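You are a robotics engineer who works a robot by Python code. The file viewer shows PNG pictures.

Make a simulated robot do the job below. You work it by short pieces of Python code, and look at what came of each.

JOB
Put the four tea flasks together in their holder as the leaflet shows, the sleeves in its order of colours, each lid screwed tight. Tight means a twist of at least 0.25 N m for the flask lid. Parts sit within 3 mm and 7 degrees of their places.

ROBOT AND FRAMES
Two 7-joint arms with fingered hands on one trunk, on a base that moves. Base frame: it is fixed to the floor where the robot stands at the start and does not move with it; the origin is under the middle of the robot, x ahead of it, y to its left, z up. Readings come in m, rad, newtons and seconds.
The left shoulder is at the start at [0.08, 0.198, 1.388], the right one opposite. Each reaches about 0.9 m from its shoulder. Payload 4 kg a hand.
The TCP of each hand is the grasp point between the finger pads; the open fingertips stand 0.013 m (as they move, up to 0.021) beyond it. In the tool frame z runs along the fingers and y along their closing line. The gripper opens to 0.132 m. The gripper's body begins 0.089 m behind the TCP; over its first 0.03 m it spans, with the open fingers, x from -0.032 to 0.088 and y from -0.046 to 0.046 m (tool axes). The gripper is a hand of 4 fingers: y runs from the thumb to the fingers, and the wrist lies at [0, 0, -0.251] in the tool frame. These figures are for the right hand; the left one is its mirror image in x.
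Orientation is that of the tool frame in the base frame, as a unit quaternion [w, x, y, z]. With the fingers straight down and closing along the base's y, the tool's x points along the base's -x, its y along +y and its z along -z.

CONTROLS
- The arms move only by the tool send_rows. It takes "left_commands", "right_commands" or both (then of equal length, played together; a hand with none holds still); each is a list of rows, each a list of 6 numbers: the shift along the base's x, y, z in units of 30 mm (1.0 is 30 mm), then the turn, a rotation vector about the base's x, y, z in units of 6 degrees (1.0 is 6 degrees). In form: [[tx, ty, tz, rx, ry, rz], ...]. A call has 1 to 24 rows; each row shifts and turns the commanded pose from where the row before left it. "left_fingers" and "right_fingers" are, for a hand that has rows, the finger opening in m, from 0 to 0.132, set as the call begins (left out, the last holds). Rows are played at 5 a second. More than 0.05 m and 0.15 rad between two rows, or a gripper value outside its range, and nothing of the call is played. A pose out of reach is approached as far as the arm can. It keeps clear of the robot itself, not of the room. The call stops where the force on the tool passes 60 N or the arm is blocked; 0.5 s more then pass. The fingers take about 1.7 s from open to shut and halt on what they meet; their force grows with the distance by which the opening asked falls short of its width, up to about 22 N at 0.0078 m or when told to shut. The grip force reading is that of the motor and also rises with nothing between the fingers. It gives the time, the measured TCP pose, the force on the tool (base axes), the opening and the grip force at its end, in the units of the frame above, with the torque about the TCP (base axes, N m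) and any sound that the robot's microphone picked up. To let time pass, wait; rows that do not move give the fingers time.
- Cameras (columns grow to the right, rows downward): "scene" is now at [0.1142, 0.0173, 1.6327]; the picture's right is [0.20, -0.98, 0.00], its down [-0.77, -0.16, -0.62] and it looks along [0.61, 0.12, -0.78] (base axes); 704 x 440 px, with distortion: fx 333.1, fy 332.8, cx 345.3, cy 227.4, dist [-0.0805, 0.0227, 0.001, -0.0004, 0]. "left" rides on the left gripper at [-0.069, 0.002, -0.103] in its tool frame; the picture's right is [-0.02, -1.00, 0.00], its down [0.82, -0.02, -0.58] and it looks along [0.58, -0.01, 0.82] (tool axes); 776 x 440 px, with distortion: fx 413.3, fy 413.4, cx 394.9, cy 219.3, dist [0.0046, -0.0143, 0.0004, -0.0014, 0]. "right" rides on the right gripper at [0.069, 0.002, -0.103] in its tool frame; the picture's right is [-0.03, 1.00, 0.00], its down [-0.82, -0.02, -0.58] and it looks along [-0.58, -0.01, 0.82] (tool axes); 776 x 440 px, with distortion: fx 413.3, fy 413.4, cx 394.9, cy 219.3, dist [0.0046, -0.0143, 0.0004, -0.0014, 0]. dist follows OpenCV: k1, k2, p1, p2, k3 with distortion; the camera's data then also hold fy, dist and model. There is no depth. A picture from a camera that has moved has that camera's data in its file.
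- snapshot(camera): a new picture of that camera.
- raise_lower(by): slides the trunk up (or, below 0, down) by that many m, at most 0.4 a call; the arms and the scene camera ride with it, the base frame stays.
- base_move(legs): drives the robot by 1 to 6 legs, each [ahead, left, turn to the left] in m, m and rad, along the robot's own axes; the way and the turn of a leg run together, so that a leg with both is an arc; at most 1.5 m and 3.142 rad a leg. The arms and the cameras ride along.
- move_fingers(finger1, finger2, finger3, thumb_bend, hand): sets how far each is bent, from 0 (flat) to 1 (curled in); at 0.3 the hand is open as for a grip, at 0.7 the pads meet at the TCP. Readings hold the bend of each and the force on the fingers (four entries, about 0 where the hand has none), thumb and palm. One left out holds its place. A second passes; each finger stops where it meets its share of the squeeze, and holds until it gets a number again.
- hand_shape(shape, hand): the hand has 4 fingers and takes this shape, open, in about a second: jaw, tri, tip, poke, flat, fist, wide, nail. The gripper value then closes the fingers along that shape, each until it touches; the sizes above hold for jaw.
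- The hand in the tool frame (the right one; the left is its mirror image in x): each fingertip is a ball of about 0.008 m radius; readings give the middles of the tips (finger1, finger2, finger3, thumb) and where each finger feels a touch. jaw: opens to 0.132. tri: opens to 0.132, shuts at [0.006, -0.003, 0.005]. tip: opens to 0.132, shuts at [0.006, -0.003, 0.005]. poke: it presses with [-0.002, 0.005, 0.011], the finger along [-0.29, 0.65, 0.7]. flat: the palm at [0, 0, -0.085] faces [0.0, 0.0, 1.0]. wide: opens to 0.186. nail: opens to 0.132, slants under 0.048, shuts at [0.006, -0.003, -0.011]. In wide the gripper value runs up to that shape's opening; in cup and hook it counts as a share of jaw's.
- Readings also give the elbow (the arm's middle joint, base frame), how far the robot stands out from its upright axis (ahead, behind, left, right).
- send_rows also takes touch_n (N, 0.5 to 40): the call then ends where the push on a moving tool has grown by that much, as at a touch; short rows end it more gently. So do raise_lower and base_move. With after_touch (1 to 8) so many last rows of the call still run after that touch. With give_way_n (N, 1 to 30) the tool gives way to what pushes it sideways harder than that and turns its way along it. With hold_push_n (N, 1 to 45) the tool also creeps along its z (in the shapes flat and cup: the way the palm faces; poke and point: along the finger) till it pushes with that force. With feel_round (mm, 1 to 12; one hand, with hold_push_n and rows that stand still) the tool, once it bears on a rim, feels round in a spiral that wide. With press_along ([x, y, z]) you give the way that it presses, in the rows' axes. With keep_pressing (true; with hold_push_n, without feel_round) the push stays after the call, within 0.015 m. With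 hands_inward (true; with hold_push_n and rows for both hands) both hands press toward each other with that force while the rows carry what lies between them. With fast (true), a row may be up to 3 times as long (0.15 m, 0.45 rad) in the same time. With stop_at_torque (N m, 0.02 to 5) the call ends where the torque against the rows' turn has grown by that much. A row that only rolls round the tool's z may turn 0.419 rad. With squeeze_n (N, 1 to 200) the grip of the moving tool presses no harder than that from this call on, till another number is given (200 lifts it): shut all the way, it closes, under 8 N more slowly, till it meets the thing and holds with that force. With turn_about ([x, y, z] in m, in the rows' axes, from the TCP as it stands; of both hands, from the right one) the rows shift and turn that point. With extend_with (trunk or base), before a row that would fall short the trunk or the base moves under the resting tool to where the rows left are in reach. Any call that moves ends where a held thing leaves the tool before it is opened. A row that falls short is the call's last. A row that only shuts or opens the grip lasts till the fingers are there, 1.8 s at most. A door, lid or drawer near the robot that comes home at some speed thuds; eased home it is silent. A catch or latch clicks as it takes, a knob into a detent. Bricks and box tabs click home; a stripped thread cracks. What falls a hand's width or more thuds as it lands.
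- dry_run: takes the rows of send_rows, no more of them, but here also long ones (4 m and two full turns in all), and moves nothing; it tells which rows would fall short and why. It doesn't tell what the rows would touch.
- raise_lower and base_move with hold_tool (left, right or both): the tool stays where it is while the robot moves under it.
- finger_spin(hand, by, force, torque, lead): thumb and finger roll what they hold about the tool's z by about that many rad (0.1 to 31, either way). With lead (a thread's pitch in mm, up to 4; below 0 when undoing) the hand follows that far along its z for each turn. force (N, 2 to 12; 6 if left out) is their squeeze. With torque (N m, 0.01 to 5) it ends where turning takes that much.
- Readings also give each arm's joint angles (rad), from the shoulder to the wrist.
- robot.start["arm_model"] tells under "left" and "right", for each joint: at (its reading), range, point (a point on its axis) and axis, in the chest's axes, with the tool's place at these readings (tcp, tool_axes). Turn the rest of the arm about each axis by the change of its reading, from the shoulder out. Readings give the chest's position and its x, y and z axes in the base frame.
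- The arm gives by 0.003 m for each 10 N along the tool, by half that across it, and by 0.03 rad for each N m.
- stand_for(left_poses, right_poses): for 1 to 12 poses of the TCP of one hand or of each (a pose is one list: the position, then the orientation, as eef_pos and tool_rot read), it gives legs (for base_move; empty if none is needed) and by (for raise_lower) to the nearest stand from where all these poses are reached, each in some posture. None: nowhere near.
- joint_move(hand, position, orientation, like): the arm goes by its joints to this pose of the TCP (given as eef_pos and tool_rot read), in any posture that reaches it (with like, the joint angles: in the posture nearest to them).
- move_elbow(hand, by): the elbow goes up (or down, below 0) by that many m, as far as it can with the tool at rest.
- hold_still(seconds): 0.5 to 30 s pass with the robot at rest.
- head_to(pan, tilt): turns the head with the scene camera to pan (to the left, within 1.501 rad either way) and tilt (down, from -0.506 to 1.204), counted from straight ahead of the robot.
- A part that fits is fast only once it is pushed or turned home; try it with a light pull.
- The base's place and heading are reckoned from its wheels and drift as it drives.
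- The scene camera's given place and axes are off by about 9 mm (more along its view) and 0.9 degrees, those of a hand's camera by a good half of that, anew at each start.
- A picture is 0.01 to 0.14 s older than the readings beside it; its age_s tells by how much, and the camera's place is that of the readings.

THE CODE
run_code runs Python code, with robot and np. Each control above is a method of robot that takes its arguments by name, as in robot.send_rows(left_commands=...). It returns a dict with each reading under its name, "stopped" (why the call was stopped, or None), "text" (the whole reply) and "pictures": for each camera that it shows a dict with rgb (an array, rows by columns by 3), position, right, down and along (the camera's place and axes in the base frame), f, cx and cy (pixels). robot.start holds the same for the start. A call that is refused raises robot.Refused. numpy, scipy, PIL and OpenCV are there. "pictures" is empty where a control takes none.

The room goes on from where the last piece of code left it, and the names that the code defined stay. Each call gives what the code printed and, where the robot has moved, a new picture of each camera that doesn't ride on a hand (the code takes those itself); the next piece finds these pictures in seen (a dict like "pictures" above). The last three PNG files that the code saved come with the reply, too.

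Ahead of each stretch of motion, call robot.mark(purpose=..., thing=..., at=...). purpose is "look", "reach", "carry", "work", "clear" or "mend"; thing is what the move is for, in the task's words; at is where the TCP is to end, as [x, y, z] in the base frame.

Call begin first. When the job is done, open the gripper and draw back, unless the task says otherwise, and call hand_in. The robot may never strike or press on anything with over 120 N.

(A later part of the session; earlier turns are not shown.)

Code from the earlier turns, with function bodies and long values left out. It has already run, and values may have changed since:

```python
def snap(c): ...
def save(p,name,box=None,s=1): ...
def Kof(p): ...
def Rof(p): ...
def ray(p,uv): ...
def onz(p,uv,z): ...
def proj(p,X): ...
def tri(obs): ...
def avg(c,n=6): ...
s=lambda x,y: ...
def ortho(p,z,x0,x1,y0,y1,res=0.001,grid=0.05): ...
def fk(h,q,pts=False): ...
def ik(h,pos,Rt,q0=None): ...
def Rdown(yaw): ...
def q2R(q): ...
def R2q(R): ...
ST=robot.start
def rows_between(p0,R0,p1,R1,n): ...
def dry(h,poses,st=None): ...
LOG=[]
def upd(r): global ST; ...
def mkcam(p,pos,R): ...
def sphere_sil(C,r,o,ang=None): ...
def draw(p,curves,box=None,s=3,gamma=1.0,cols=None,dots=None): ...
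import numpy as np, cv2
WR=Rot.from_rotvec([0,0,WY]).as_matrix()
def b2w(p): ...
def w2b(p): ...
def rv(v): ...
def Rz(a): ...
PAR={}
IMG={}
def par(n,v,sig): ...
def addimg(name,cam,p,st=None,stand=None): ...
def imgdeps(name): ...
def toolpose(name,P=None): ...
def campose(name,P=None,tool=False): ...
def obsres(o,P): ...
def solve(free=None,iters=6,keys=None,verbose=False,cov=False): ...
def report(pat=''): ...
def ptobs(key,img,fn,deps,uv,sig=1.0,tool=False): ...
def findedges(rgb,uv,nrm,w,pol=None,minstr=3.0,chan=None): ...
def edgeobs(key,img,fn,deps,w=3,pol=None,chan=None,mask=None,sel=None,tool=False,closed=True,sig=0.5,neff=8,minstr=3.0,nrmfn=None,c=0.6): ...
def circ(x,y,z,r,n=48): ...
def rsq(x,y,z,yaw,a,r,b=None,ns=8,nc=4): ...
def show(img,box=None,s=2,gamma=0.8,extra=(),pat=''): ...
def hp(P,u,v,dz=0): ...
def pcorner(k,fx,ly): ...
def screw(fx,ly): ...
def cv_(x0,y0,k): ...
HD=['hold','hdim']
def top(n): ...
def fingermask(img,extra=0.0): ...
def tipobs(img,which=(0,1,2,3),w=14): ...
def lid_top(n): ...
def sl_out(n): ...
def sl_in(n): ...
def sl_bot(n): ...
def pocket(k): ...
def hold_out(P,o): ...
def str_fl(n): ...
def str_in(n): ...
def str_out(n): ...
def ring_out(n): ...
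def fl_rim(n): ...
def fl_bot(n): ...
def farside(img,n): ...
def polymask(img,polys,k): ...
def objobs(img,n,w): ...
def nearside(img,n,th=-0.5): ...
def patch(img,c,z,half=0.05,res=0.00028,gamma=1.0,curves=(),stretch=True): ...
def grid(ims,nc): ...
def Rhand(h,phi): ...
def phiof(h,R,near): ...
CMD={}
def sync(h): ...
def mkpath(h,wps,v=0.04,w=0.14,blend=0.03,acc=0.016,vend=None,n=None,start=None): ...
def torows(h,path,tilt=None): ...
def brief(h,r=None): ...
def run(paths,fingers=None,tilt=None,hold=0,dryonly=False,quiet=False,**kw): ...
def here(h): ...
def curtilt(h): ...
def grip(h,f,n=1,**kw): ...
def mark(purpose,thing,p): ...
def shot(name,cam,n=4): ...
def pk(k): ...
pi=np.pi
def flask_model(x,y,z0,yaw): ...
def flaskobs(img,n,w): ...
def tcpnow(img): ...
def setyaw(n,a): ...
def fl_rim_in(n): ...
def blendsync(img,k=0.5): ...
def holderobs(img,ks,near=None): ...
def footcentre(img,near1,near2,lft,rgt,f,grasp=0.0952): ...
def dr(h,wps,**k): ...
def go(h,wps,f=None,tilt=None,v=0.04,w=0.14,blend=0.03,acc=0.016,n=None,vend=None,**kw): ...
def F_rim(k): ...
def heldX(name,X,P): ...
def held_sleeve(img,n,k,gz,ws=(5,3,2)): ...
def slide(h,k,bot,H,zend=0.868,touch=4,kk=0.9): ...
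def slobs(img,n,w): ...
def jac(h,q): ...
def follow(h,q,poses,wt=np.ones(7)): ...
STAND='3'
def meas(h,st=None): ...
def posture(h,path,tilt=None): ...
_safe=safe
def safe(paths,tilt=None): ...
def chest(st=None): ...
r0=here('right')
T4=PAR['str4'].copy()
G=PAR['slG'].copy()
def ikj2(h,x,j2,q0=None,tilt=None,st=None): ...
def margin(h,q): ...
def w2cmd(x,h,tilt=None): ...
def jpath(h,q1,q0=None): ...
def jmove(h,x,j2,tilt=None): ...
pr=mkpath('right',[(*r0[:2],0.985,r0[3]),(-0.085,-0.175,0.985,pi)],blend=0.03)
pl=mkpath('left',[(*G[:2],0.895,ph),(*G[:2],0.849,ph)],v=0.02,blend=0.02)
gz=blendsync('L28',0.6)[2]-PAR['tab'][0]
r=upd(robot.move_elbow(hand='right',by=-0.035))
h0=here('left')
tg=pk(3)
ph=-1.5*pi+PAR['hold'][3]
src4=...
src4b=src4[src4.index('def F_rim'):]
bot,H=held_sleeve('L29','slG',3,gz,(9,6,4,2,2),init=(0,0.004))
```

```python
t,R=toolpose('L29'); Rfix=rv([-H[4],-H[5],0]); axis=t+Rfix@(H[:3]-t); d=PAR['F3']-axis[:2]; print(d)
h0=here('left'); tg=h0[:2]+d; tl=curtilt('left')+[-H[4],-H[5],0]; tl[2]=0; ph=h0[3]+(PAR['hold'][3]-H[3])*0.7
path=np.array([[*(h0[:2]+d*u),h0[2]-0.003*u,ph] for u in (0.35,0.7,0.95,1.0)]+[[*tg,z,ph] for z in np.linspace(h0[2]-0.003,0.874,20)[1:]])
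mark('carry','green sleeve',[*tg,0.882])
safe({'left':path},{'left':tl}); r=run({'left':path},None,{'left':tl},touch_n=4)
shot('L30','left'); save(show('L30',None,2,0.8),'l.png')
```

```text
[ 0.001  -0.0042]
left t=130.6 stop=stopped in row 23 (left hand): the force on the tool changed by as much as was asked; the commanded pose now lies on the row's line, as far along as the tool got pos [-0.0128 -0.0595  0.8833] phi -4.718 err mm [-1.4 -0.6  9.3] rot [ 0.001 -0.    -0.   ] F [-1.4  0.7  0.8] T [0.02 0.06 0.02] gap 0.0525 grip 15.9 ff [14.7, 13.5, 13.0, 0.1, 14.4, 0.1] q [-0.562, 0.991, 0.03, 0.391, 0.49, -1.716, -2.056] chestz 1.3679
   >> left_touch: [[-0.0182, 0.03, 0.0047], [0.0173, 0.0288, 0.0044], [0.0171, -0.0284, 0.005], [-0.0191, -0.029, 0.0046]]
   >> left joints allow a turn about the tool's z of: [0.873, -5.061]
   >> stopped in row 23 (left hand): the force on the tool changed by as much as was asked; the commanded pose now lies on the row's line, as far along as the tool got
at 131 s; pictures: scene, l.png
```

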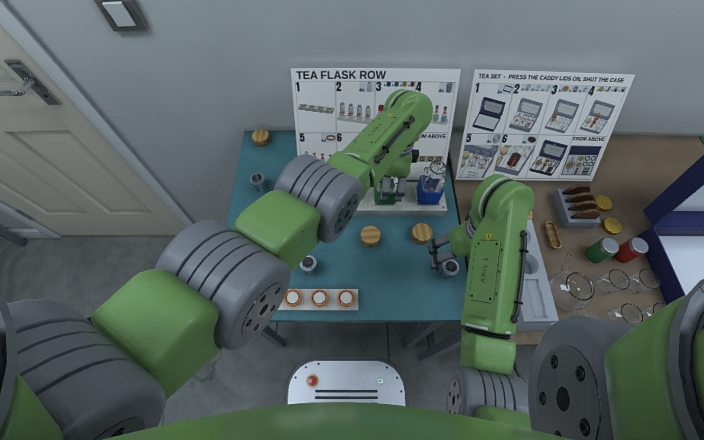

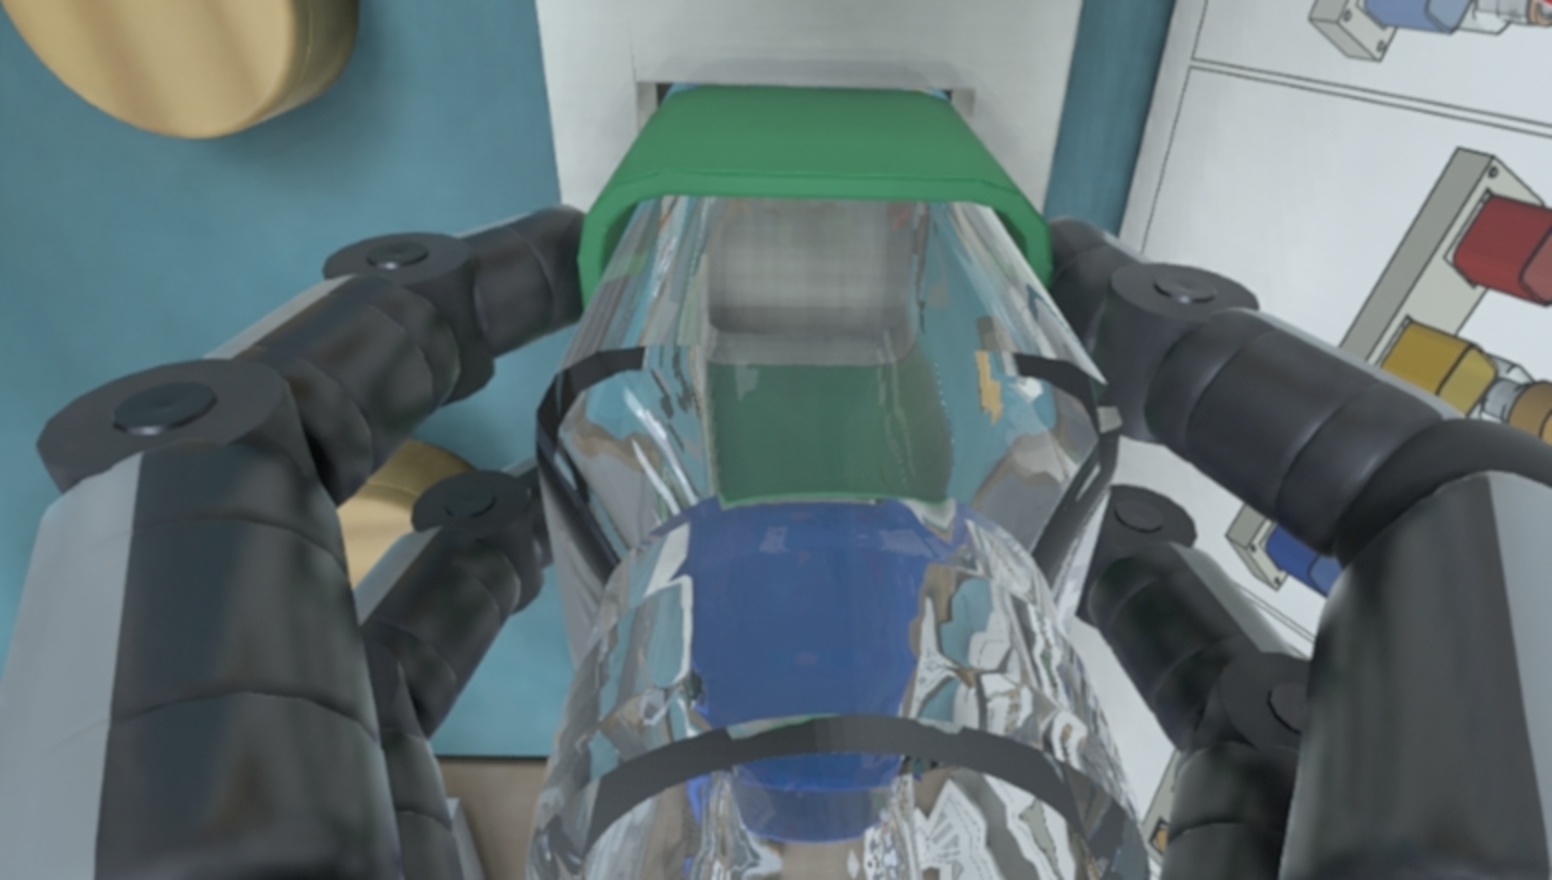

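```python
def safe(paths,tilt=None):
    _safe(paths,tilt)
    for h,p in paths.items():
        Q,m=posture(h,p,(tilt or {}).get(h)); m0=margin(h,np.array(ST[h+'_joint angles']))
        if m<min(0,m0-0.002): raise RuntimeError('near trunk %s %.3f %s'%(h,m,Q[-1]))
def mkpath(h,wps,v=0.04,w=0.14,blend=0.03,acc=0.016,vend=None,n=None,start=None):
    """as before, but slower through tight corners"""
    c=CMD[h]; P=np.array([np.r_[c['p'],c['phi']] if start is None else start]+[list(x) for x in wps],float)
    bl=np.ones(len(P))*blend if np.isscalar(blend) else np.r_[0,blend,0]
    D=[P[0]];V=[v]
    for i in range(1,len(P)-1):
        u0=(P[i]-P[i-1])[:3];u1=(P[i+1]-P[i])[:3];l0=np.linalg.norm(u0);l1=np.linalg.norm(u1)
        f0=min(bl[i]/max(l0,1e-9),0.5 if i>1 else 0.95);f1=min(bl[i]/max(l1,1e-9),0.5 if i<len(P)-2 else 0.95)
        a=P[i]+(P[i-1]-P[i])*f0;b=P[i]+(P[i+1]-P[i])*f1
        turn=np.linalg.norm(u0/max(l0,1e-9)-u1/max(l1,1e-9)); vc=min(v,max(0.008,np.sqrt(acc*min(f0*l0,f1*l1)/max(turn,1e-3))))
        D+=list(np.linspace(D[-1],a,30)[1:]);V+=[v]*29; t=np.linspace(0,1,30)[1:,None]; D+=list((1-t)**2*a+2*t*(1-t)*P[i]+t*t*b);V+=[vc]*29
    D+=list(np.linspace(D[-1],P[-1],40)[1:]);V+=[v]*39; D=np.array(D); d=np.diff(D,axis=0)
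    ds=np.maximum(np.linalg.norm(d[:,:3],axis=1),np.abs(d[:,3])*v/w)+1e-9; s=np.r_[0,np.cumsum(ds)]
    g=np.linspace(0,s[-1],400); gm=(g[1:]+g[:-1])/2; vv=np.interp(gm,s,V); dg=g[1]
    vv[0]=min(vv[0],0.006); vv[-1]=min(vv[-1],vend or 0.003)
    for i in range(1,len(vv)): vv[i]=min(vv[i],np.sqrt(vv[i-1]**2+2*acc*dg))
    for i in range(len(vv)-2,-1,-1): vv[i]=min(vv[i],np.sqrt(vv[i+1]**2+2*0.6*acc*dg))
    T=np.r_[0,np.cumsum(dg/vv)]; N=max(int(np.ceil(T[-1])),1,n or 0)
    sk=np.interp(np.linspace(0,T[-1],N+1)[1:],T,g)
    return np.array([np.interp(sk,s,D[:,j]) for j in range(4)]).T
for w in (4,2):
    objobs('R28','str4',w); objobs('L28','str2',w); sd=solve(iters=2)
print(PAR['str4'],PAR['strdim'],sd['strdim'],PAR['n_R28'])
mark('clear','green sleeve',here('left'))
grip('left',0.083)
blendsync('R28',0.8); T4=PAR['str4'].copy(); T1=PAR['str1'].copy(); h0=here('left'); ZS=PAR['strdim'][3]+0.0052
pl=mkpath('left',[(*h0[:2],1.0,h0[3]),(0.02,0.26,1.0,-4.6),(*T1,0.94,-4.6),(*T1,0.895,-4.6)],blend=[0.025,0.04,0.02])
pr=mkpath('right',[(*T4,0.88,pi),(*T4,ZS,pi)],v=0.008,blend=0.01)
safe({'left':pl,'right':pr}); print(len(pl),len(pr))
mark('reach','strainer',[*T4,ZS])
run({'left':pl,'right':pr},{'right':0.05})
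shot('L31','left'); shot('R31','right'); shot('S31','scene')
save(show('L31',None,2,0.8,[str_fl('str1')(PAR,None)]),'l.png'); save(show('R31',(200,20,600,320),3.6,0.8,[str_fl('str4')(PAR,None),str_in('str4')(PAR,None)]),'r.png')
```

```text
[-0.2251 -0.2005] [0.8502 0.015  0.0138 0.8462 0.0206] [0.0003 0.03   0.     0.0003 0.    ] [ 0.0004  0.0005 -0.      0.0001 -0.0001  0.    ]
left t=132.0 stop=None pos [-0.0127 -0.0595  0.883 ] phi -4.719 err mm [ 0.1 -0.  -0.3] rot [ 0.001 -0.001 -0.002] F [0.3 0.6 0.3] T [-0.01 -0.    0.  ] gap 0.081 grip 0.2 ff [0.0, 0.1, 0.0, 0.0, 0.0, 0.0] q [-0.562, 0.991, 0.03, 0.391, 0.489, -1.714, -2.058] chestz 1.3679
   >> left_mean force: [-0.09, -0.08, 0.46]
   >> right_mean force: [0.06, 0.02, -0.16]
   >> left joints allow a turn about the tool's z of: [0.873, -5.061]
tcp [-0.2258 -0.2002  0.8953] dev mm [-0.8 -0.   0.3]
21 6
left t=137.2 stop=None pos [0.0371 0.3006 0.8946] phi -4.597 err mm [ 1.8  0.9 -0.4] rot [ 0.004 -0.001  0.003] F [-0.8 -0.7 -0.3] T [0.   0.   0.01] gap 0.081 grip 0.0 ff [0.1, 0.0, 0.0, 0.0, 0.1, 0.1] q [0.087, 0.574, 0.391, 0.684, 0.668, -2.018, -2.442] chestz 1.3658
   >> left joints allow a turn about the tool's z of: [0.524, -5.585]
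   >> right joints allow a turn about the tool's z of: [2.443, -2.094]
right t=137.2 stop=None pos [-0.2238 -0.2007  0.8506] phi 3.138 err mm [ 1.2 -0.2 -0.8] rot [ 0.002  0.002 -0.004] F [-0.5  0.2  0.4] T [-0.01  0.01  0.  ] gap 0.0489 grip 0.1 ff [0.1, 0.0, 0.0, 0.0, 0.0, 0.1] q [0.195, -0.557, 0.848, 1.492, 2.347, 2.232, 0.581] chestz 1.3658
   >> left joints allow a turn about the tool's z of: [0.524, -5.585]
   >> right joints allow a turn about the tool's z of: [2.443, -2.094]
at 137 s; pictures: scene, l.png, r.png
```

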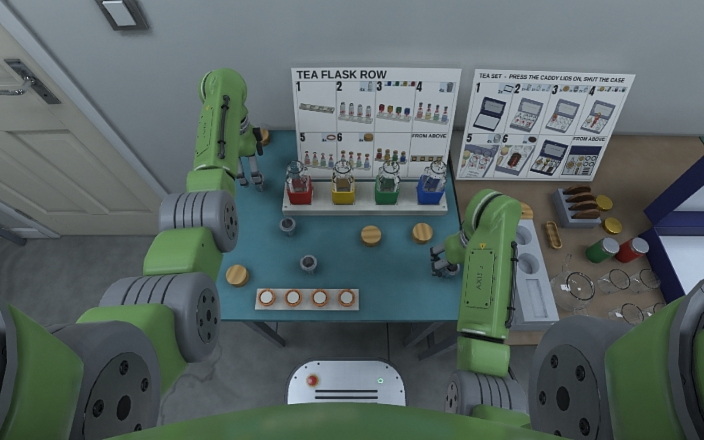

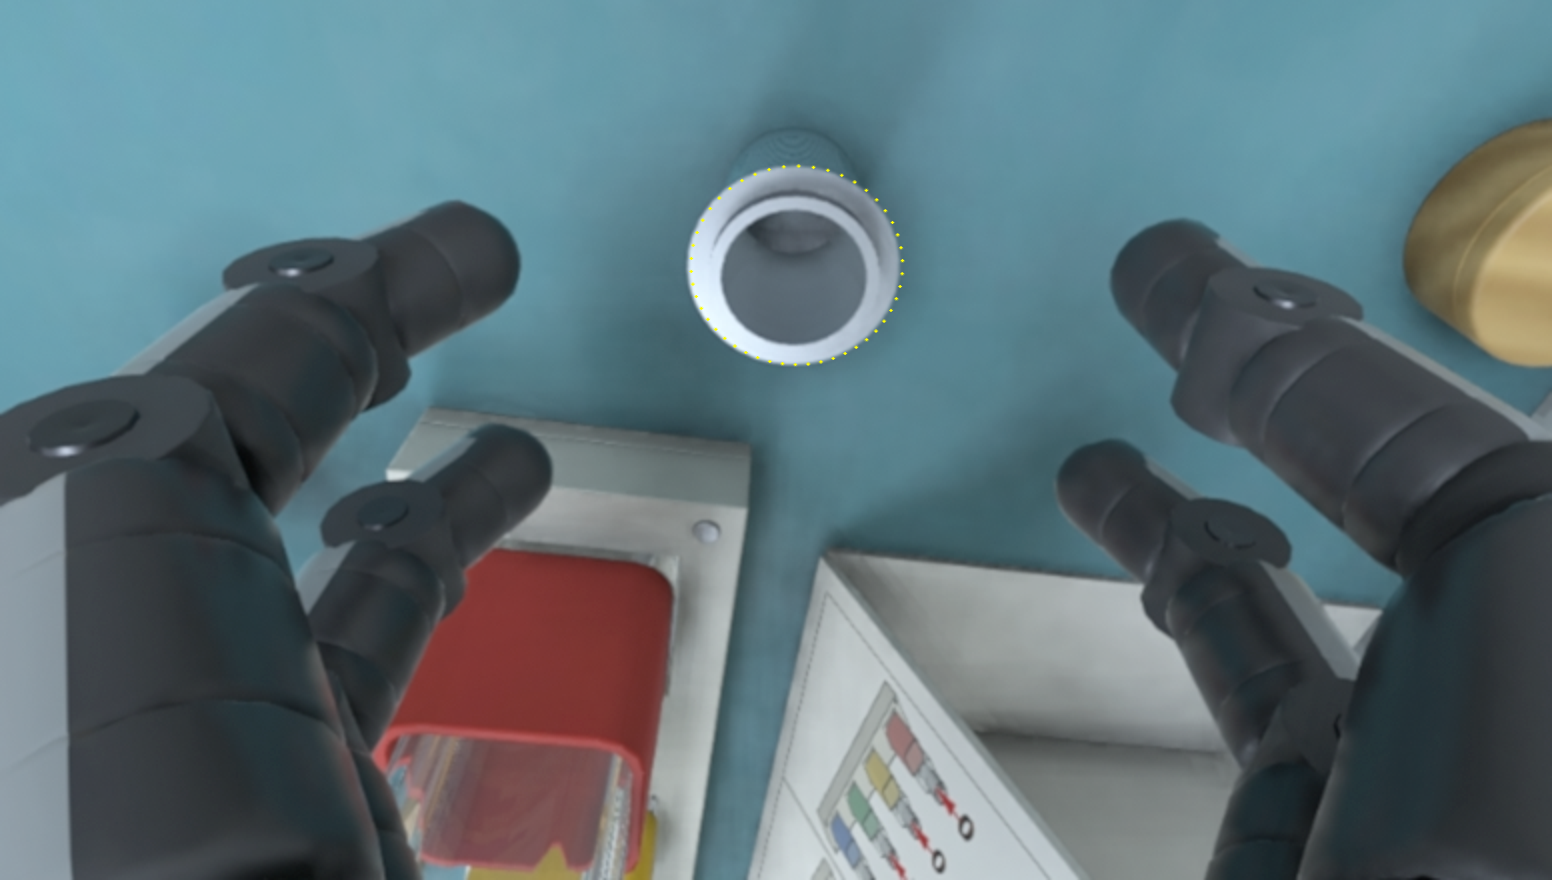

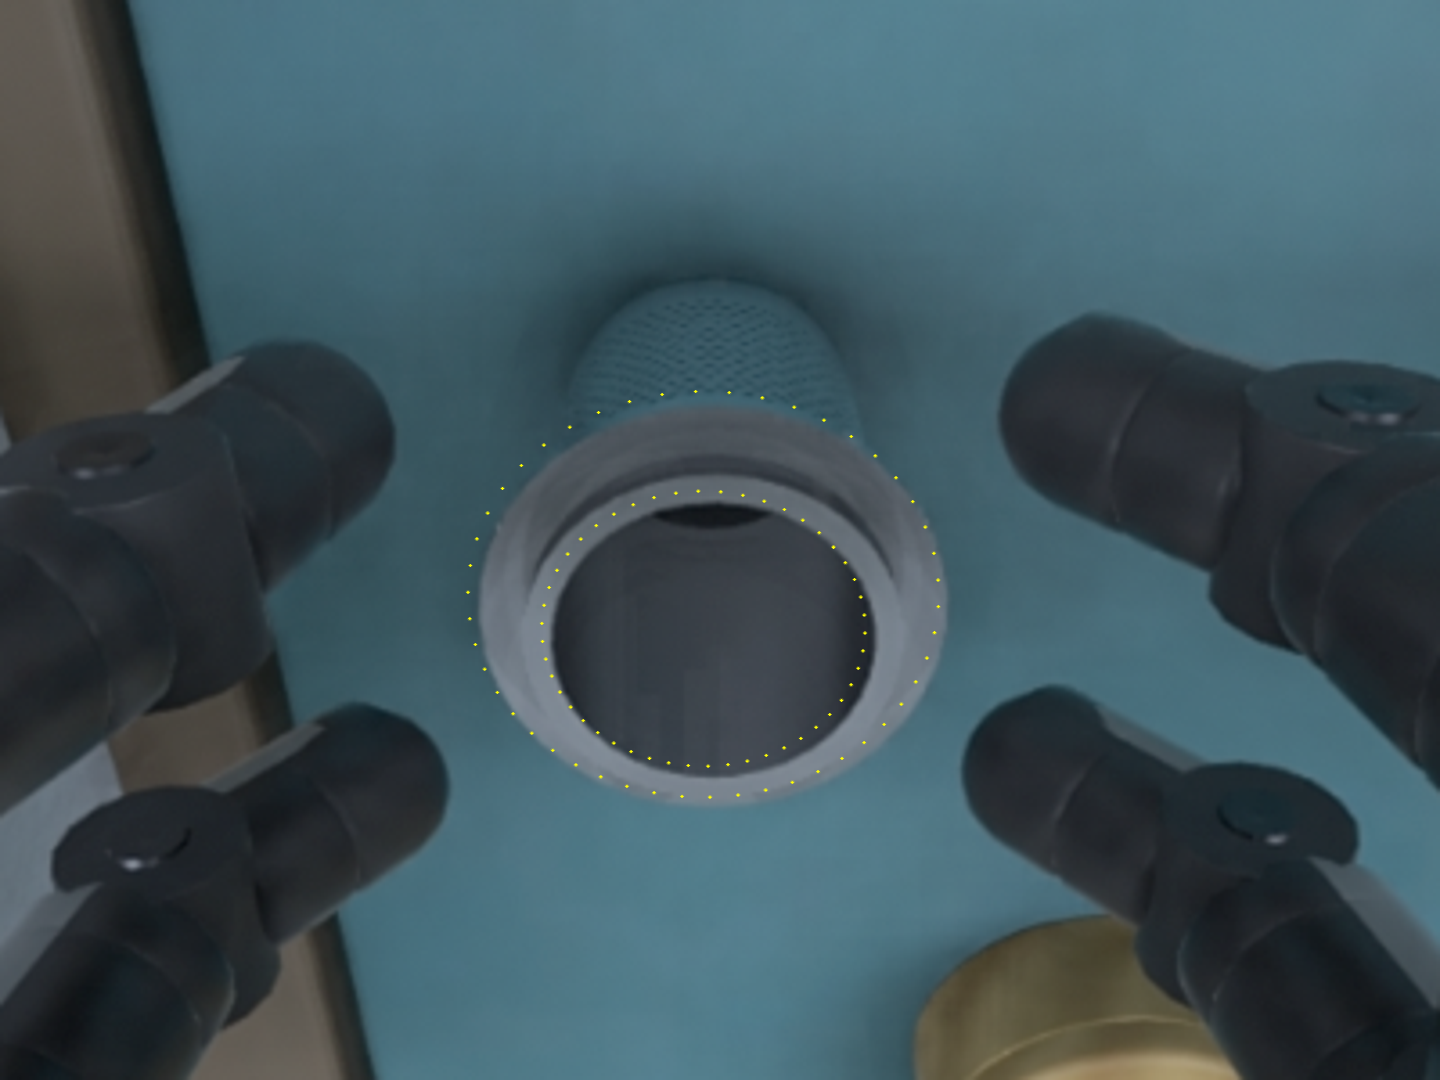

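```python
def held_str(img,ws=(6,3,2),level=False,k=None,init=(0,0,-0.005)):
    t,R=toolpose(img); nm='H_'+img; dz=PAR['strdim'][0]-PAR['strdim'][3]
    par(nm,[t[0]+init[0],t[1]+init[1],t[2]+init[2],0,0,0],np.array([.003,.003,.003,1e-4]+[1e-4 if level else .06]*2))
    u=campose(img)['position'][:2]-t[:2]; u/=np.linalg.norm(u); along=lambda X:(X[:,:2]-PAR[nm][:2])@u
    for w in ws:
        edgeobs('hf',img,lambda P,o:heldX(nm,circ(0,0,0,P['strdim'][4]),P),[nm],w,pol=None,minstr=1.5,sel=lambda X,uv,n:True)
        edgeobs('hi',img,lambda P,o:heldX(nm,circ(0,0,dz,P['strdim'][2]),P),[nm],w,pol=1,minstr=1.5,mask=False)
        if 'strb' in PAR and not level:
            edgeobs('hb',img,lambda P,o:heldX(nm,circ(0,0,P['strb'][0],P['strb'][1]),P),[nm],w,pol=None,minstr=1.0,sel=lambda X,uv,n:along(X)>0.006,mask=False)
        sd=solve(free=[nm],iters=4)
    H=PAR[nm]; print('strainer',H,'sd',sd[nm],'rel tcp',H[:3]-t); report(img+':'); return H
H=held_str('R31',level=True)
save(show('R31',(280,40,520,280),5,0.7),'r.png')
c=campose('R31'); f=cv_(200,20,3.6); print('bottom near edge',onz(c,f(712,279),H[2]-0.0452)-H[:3])
```

```text
strainer [-0.2241 -0.1996  0.8465  0.     -0.     -0.    ] sd [0.0002 0.0001 0.0003 0.0001 0.0001 0.0001] rel tcp [-0.      0.001  -0.0042]
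R31:hf n=48 med=0.25 rms=0.51 | R31:hi n=48 med=-0.29 rms=0.31 | 
bottom near edge [-0.0153  0.0006 -0.0452]
at 137 s; pictures: r.png
```

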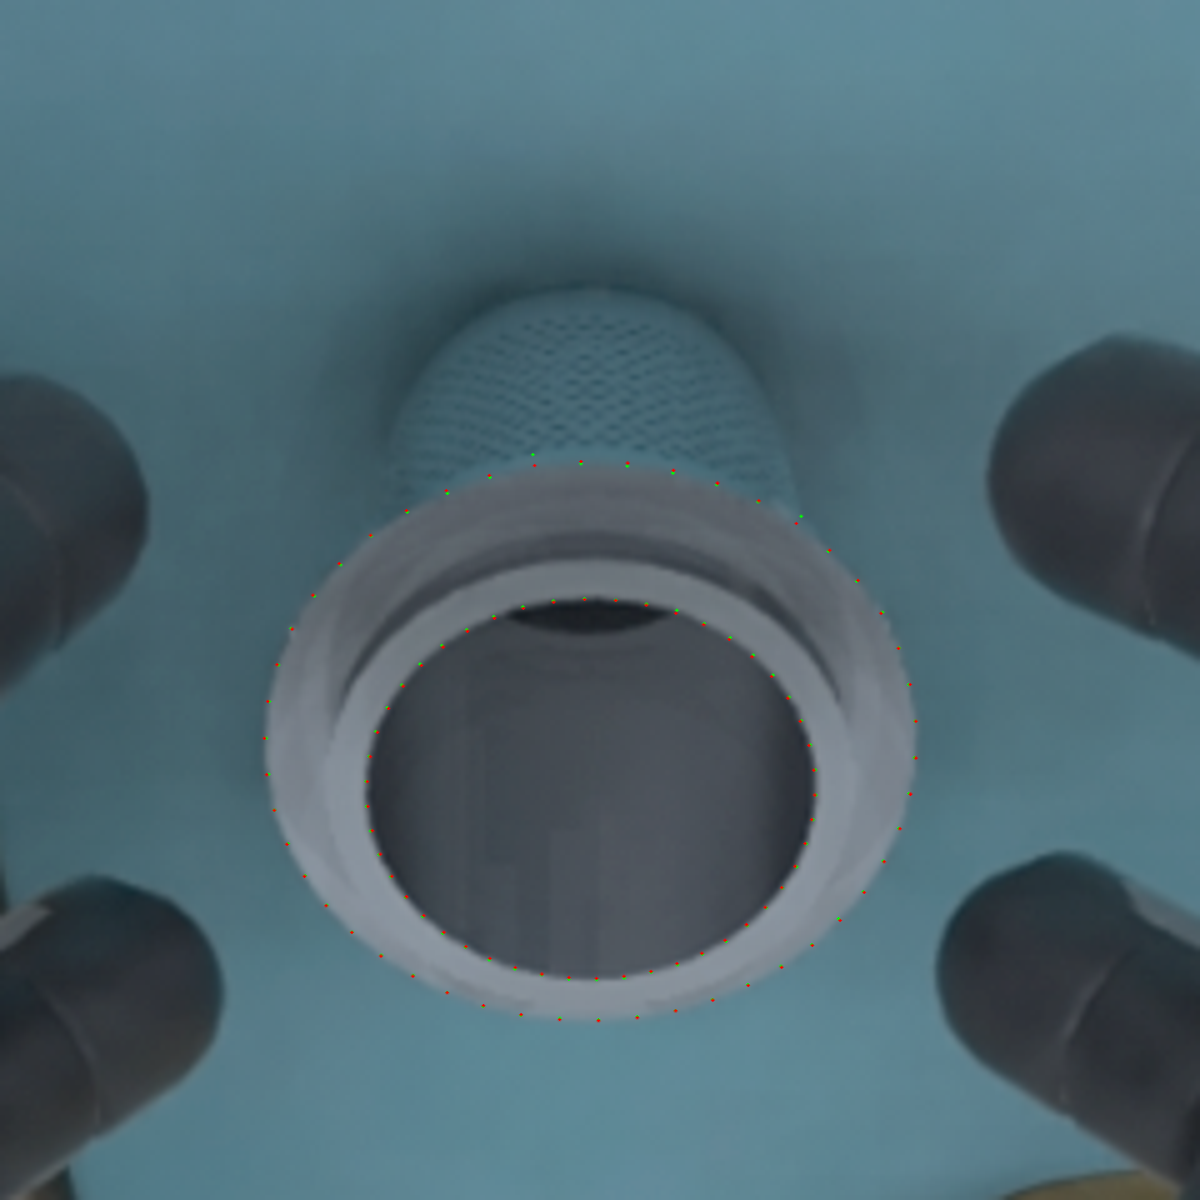

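```python
par('strb',[-0.0452,0.0153],1e-5)
mark('reach','strainer',here('right'))
grip('right',0.0,squeeze_n=7)
shot('R32','right'); H=held_str('R32'); blendsync('R32',0.5)
h0=here('right'); tg=PAR['F4'].copy()
mark('carry','strainer',[*tg,1.014])
go('right',[(h0[0]+0.004,h0[1],0.885,pi),(-0.085,-0.178,1.035,pi),(*tg,1.032,pi),(*tg,1.014,pi)],blend=[0.02,0.04,0.01])
shot('R33','right'); H=held_str('R33')
save(np.hstack([show('R32',(280,30,520,280),3.2,0.7),show('R33',(280,30,520,280),3.2,0.7,[F_rim(4)(PAR,None)])]),'r.png')
```

```text
right t=138.7 stop=None pos [-0.2238 -0.2007  0.8507] phi 3.138 err mm [ 1.2 -0.2 -0.7] rot [ 0.002  0.002 -0.004] F [-1.2 -0.2  0. ] T [ 0.01  0.01 -0.03] gap 0.0188 grip 5.0 ff [1.5, 2.6, 1.1, 0.0, 2.9, 0.0] q [0.195, -0.557, 0.848, 1.492, 2.347, 2.232, 0.581] chestz 1.3658
   >> left_mean force: [-0.06, 0.02, -0.05]
   >> right_mean force: [0.02, 0.19, 0.25]
   >> right_touch: [[0.0134, 0.0156, 0.0047], [-0.014, 0.0161, 0.0056], [-0.0126, -0.0138, 0.0044], [0.0139, -0.0123, 0.0047]]
   >> right joints allow a turn about the tool's z of: [2.443, -2.094]
strainer [-0.2241 -0.1988  0.8473  0.     -0.0008 -0.0111] sd [0.0002 0.0001 0.0003 0.0001 0.0038 0.003 ] rel tcp [-0.0001  0.0019 -0.0034]
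R32:hf n=12 med=0.15 rms=0.42 | R32:hi n=48 med=0.05 rms=0.77 | R32:hb n=17 med=-0.06 rms=0.64 | 
tcp [-0.224  -0.2007  0.8507] dev mm [ 1.  -0.2 -0.7]
Traceback (most recent call last):
  File "code58", line 8, in <module>
    go('right',[(h0[0]+0.004,h0[1],0.885,pi),(-0.085,-0.178,1.035,pi),(*tg,1.032,pi),(*tg,1.014,pi)],blend=[0.02,0.04,0.01])
    ~~^^^^^^^^^^^^^^^^^^^^^^^^^^^^^^^^^^^^^^^^^^^^^^^^^^^^^^^^^^^^^^^^^^^^^^^^^^^^^^^^^^^^^^^^^^^^^^^^^^^^^^^^^^^^^^^^^^^^^^
  File "code29", line 8, in go
    p={h:mkpath(h,wps,v,w,blend,acc,vend,n)}; safe(p,{h:tilt})
                                              ~~~~^^^^^^^^^^^^
  File "code56", line 6, in safe
    if m<min(0,m0-0.002): raise RuntimeError('near trunk %s %.3f %s'%(h,m,Q[-1]))
                          ^^^^^^^^^^^^^^^^^^^^^^^^^^^^^^^^^^^^^^^^^^^^^^^^^^^^^^^
RuntimeError: near trunk right -0.012 [0.053  0.2605 0.926  0.8034 2.0469 2.6364 0.423 ]
at 139 s; pictures: scene
```

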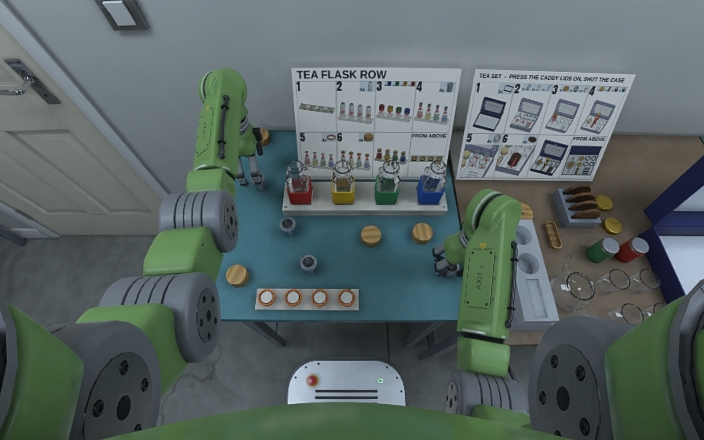

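```python
print(ST['right_fingertips'],ST['right_bend'])
save(show('R32',(220,30,580,300),4,0.7),'r.png')
for wp in ([(h0[0]+0.004,h0[1],0.863,pi),(-0.085,-0.178,1.035,pi),(*tg,1.032,pi),(*tg,1.014,pi)],[(h0[0]+0.002,h0[1],0.86,pi),(-0.17,-0.19,0.91,pi),(-0.085,-0.178,1.035,pi),(*tg,1.032,pi),(*tg,1.014,pi)]):
    print(posture('right',mkpath('right',wp,blend=0.02))[1],margin('right',np.array(ST['right_joint angles'])))
```

```text
[[0.0182, 0.0202, 0.0065], [-0.0186, 0.0213, 0.0059], [-0.0179, -0.0168, 0.0049], [0.0181, -0.016, 0.0056]] [0.62, 0.62, 0.64, 0.66]
-0.008822228458039594 -0.008623421164935155
-0.008711489649637902 -0.008623421164935155
at 139 s; pictures: r.png
```

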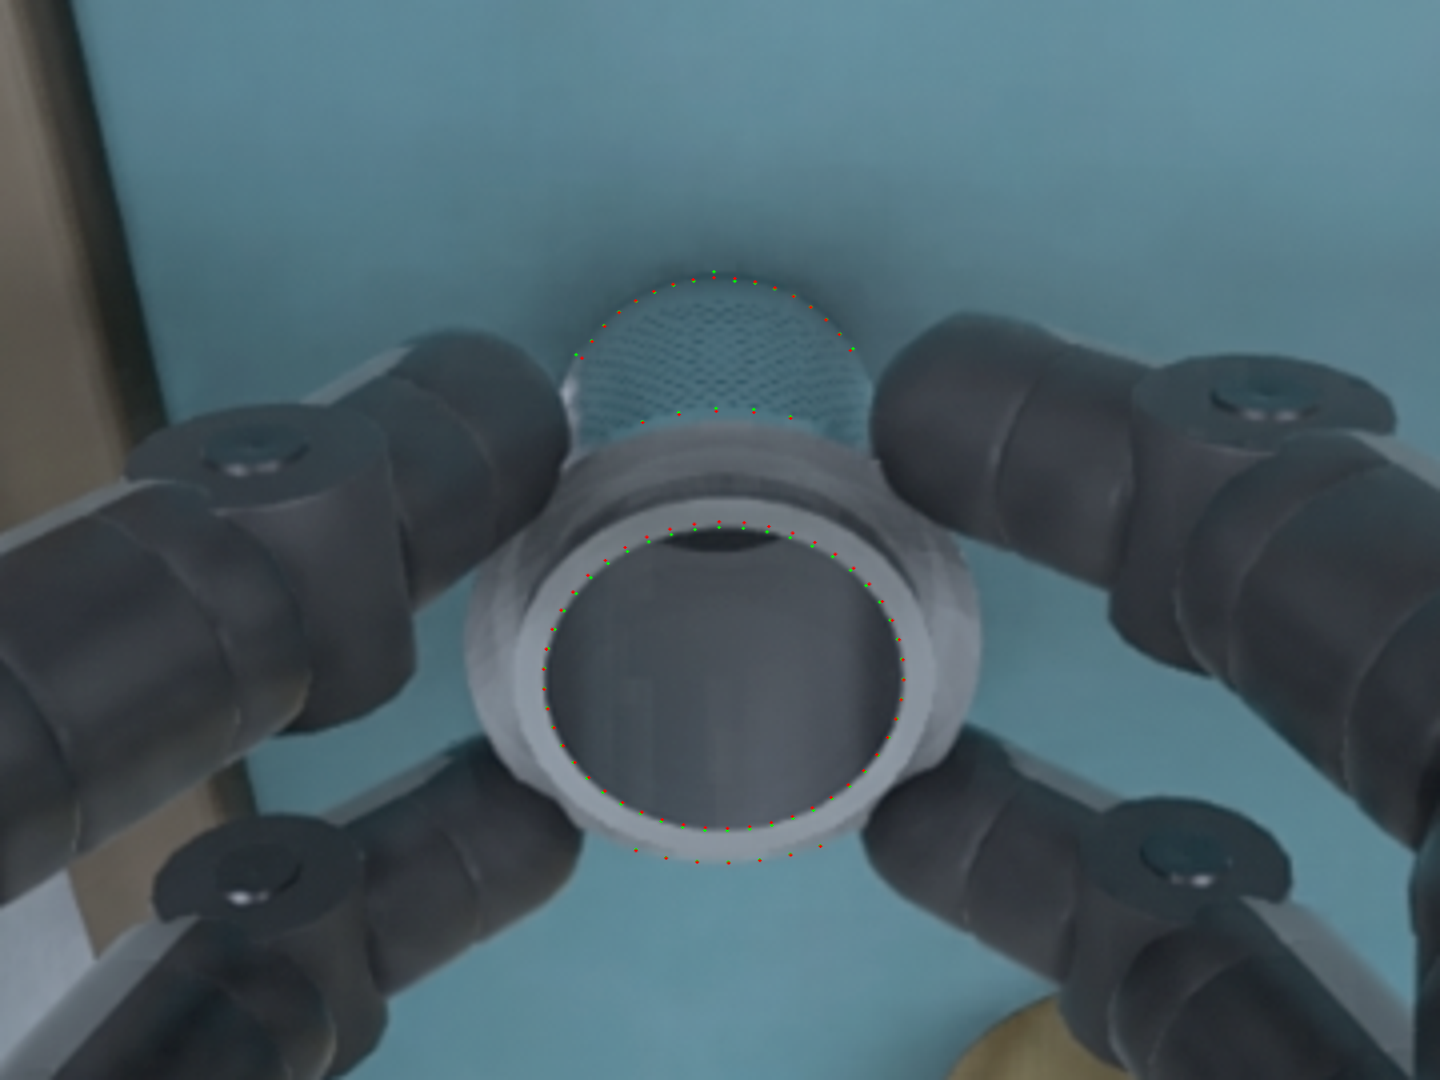

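```python
go('right',[(h0[0]+0.004,h0[1],0.866,pi),(-0.085,-0.178,1.035,pi),(*tg,1.032,pi),(*tg,1.014,pi)],blend=[0.012,0.04,0.01])
shot('R33','right'); H=held_str('R33',init=(0,0.001,-0.0035))
save(show('R33',(220,0,580,300),4,0.7,[F_rim(4)(PAR,None)]),'r.png')
```

```text
right t=142.2 stop=None pos [-0.0125 -0.1716  1.0135] phi 3.138 err mm [ 0.1 -1.5 -0.5] rot [ 0.002  0.002 -0.004] F [-0.4  0.   0.2] T [0.01 0.01 0.08] gap 0.0119 grip 4.9 ff [3.4, 3.7, 3.2, 0.1, 2.1, 0.0] q [0.054, 0.213, 1.077, 0.634, 2.171, 2.485, 0.548] chestz 1.371
   >> right_touch: [[0.0132, 0.0092, 0.003], [-0.0136, 0.0113, 0.0017], [-0.0138, -0.0081, 0.0036], [0.0129, -0.0079, 0.0005]]
   >> right joints allow a turn about the tool's z of: [2.793, -3.665]
strainer [-0.0102 -0.17    1.0068  0.     -0.0007  0.0128] sd [0.0003 0.0001 0.0007 0.0001 0.0041 0.0041] rel tcp [ 0.002   0.0009 -0.0076]
R33:hi n=18 med=0.11 rms=1.01 | R33:hb n=12 med=0.01 rms=0.57 |
at 142 s; pictures: scene, r.png
```

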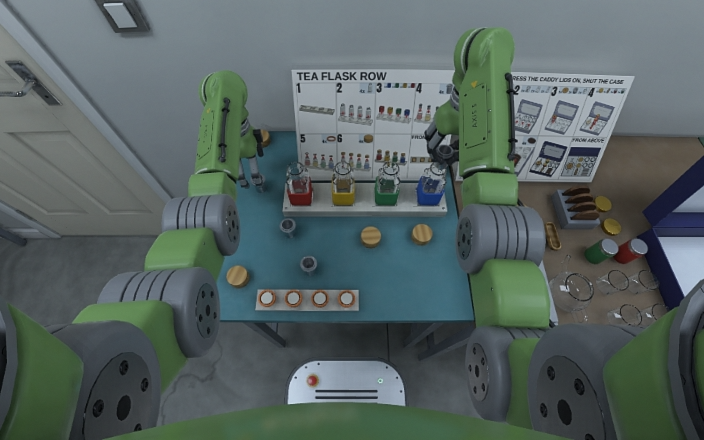

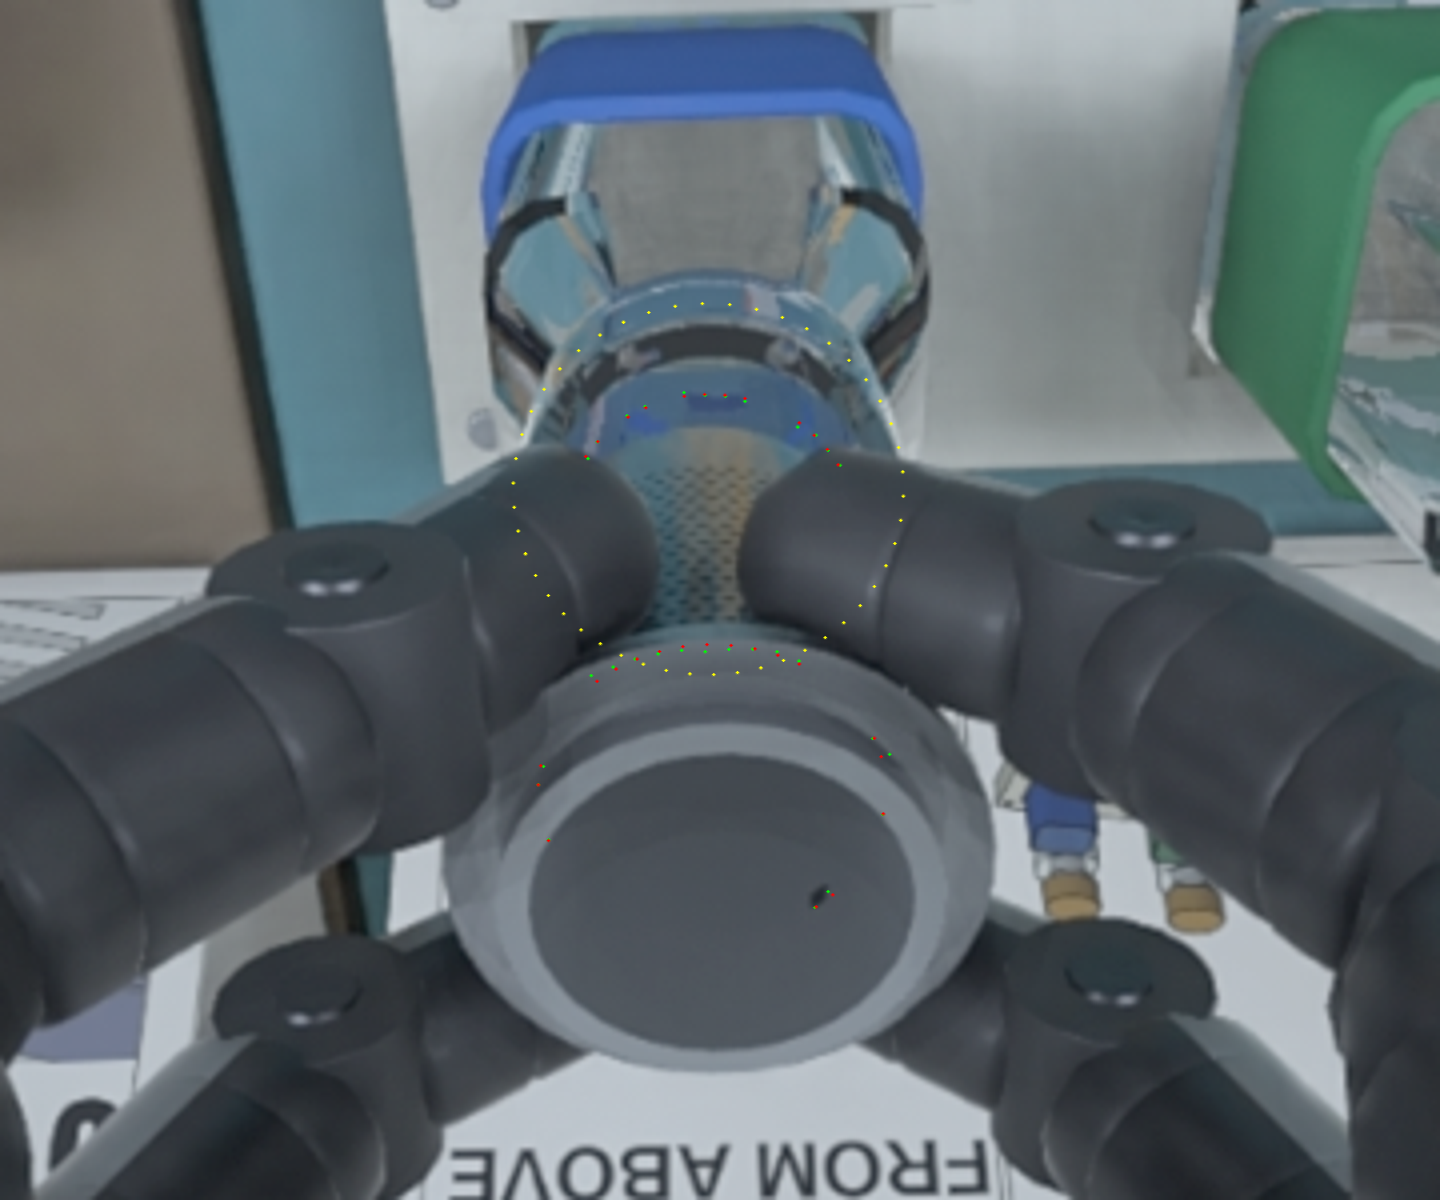

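```python
IMG['R33']['mask']=None
H=held_str('R33',ws=(10,6,3,2),init=(0,0.001,0.007))
def neckobs(img,k,w=2.5):
    t,_=toolpose(img); u=campose(img)['position'][:2]-t[:2]; u/=np.linalg.norm(u)
    sl=['slR','slY','slG','slB'][k-1]
    edgeobs('pn',img,pocket(k),HD,w,pol=1,sel=lambda X,uv,n:(X[:,:2]-pk(k)[:2])@u>0.028,sig=0.7,mask=False)
    edgeobs('hout',img,hold_out,['hold','hout'],w,pol=-1,sig=0.6,sel=lambda X,uv,n:uv[:,1]<100,mask=False)
    solve(free=['n_'+img],iters=2)
t,_=toolpose('R33'); bot=heldX('H_R33',np.array([[0,0,-0.0452]]),PAR)[0]; print('bottom',bot,'flask',PAR['F4'],ST['right_fingertips'])
save(show('R33',(220,0,580,300),4,0.7,[F_rim(4)(PAR,None),circ(*PAR['F4'],0.9562,0.017)]),'r.png')
```

```text
strainer [-0.0103 -0.1695  1.022   0.     -0.0135  0.0687] sd [0.0002 0.0001 0.0002 0.0001 0.0036 0.0027] rel tcp [0.0018 0.0015 0.0077]
R33:hi n=48 med=-0.28 rms=0.37 | R33:hb n=13 med=0.02 rms=0.75 | R33:hf n=45 med=0.36 rms=0.70 | 
bottom [-0.0134 -0.1701  0.977 ] flask [-0.0126 -0.1701] [[0.018, 0.0115, 0.0035], [-0.0177, 0.0138, 0.0035], [-0.0181, -0.0117, 0.0039], [0.0183, -0.0105, 0.0053]]
at 142 s; pictures: r.png
```

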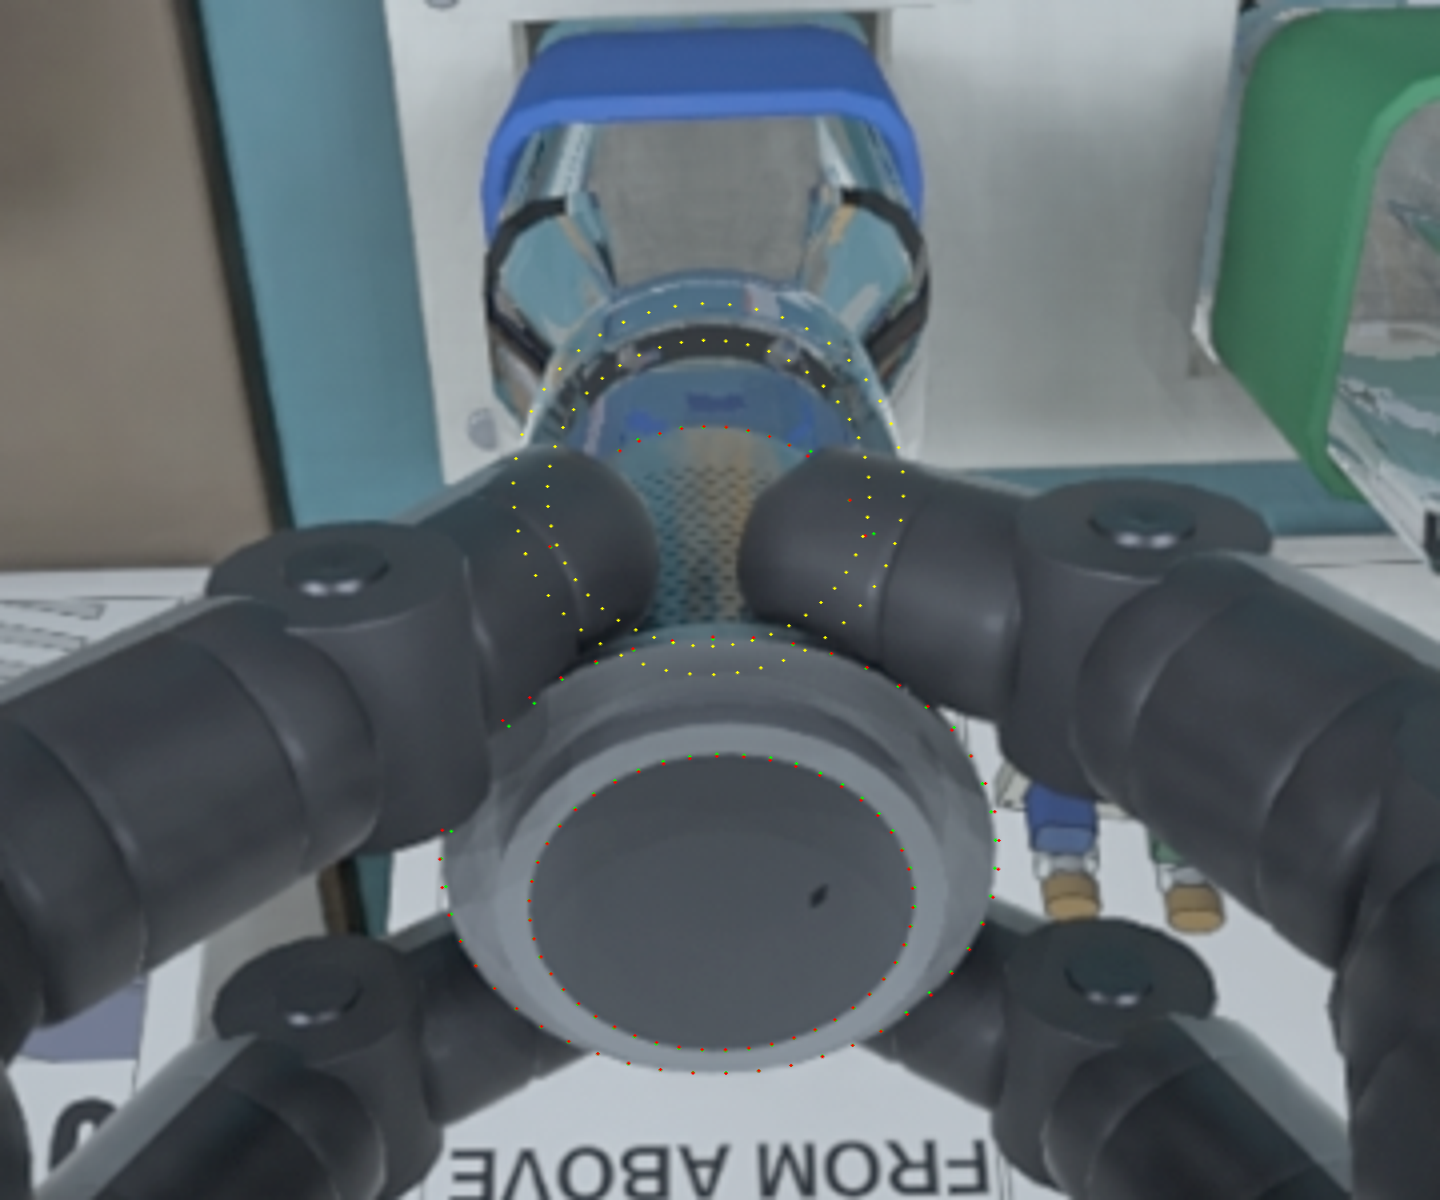

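```python
def mouth(img,k,ws=(6,3,2),th=0.35):
    nm='M_'+img; t,_=toolpose(img); u=campose(img)['position'][:2]-t[:2]; u/=np.linalg.norm(u)
    par(nm,PAR['F%d'%k],0.002); cs=lambda X:((X[:,:2]-PAR[nm])@u)/np.linalg.norm(X[:,:2]-PAR[nm],axis=1)
    for w in ws:
        edgeobs('mo',img,lambda P,o:circ(*P[nm],P['ftop'][0],0.0205,72),[nm],w,pol=1,sel=lambda X,uv,n:cs(X)>th,mask=False)
        edgeobs('mi',img,lambda P,o:circ(*P[nm],P['ftop'][0],0.0173,72),[nm],w,pol=-1,sel=lambda X,uv,n:cs(X)>th+0.25,mask=False)
        sd=solve(free=[nm],iters=4)
    print('mouth',PAR[nm],sd[nm],'model',PAR['F%d'%k]); report(img+':m'); return PAR[nm]
neckobs('R33',4); print(PAR['n_R33']); report('R33:pn'); report('R33:hout')
H=held_str('R33',ws=(10,6,3,2),init=(0,0.001,0.007)); M=mouth('R33',4)
bot=heldX('H_R33',np.array([[0,0,-0.0452]]),PAR)[0]; print('bottom',bot)
save(show('R33',(300,0,500,150),7,0.7),'r.png')
```

```text
[ 0.      0.     -0.      0.0005  0.     -0.    ]

R33:hout n=12 med=-0.12 rms=0.14 | 
strainer [-0.0103 -0.1695  1.022   0.     -0.0128  0.0685] sd [0.0002 0.0001 0.0002 0.0001 0.0036 0.0027] rel tcp [0.0018 0.0015 0.0077]
R33:hi n=48 med=-0.28 rms=0.36 | R33:hb n=13 med=0.02 rms=0.75 | R33:hf n=45 med=0.38 rms=0.62 | R33:hout n=12 med=-0.12 rms=0.14 | 
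mouth [-0.0107 -0.1697] [0.0001 0.0001] model [-0.0126 -0.1701]
R33:mo n=28 med=-0.13 rms=0.71 | R33:mi n=22 med=0.14 rms=0.51 | 
bottom [-0.0134 -0.1701  0.9769]
at 142 s; pictures: r.png
```

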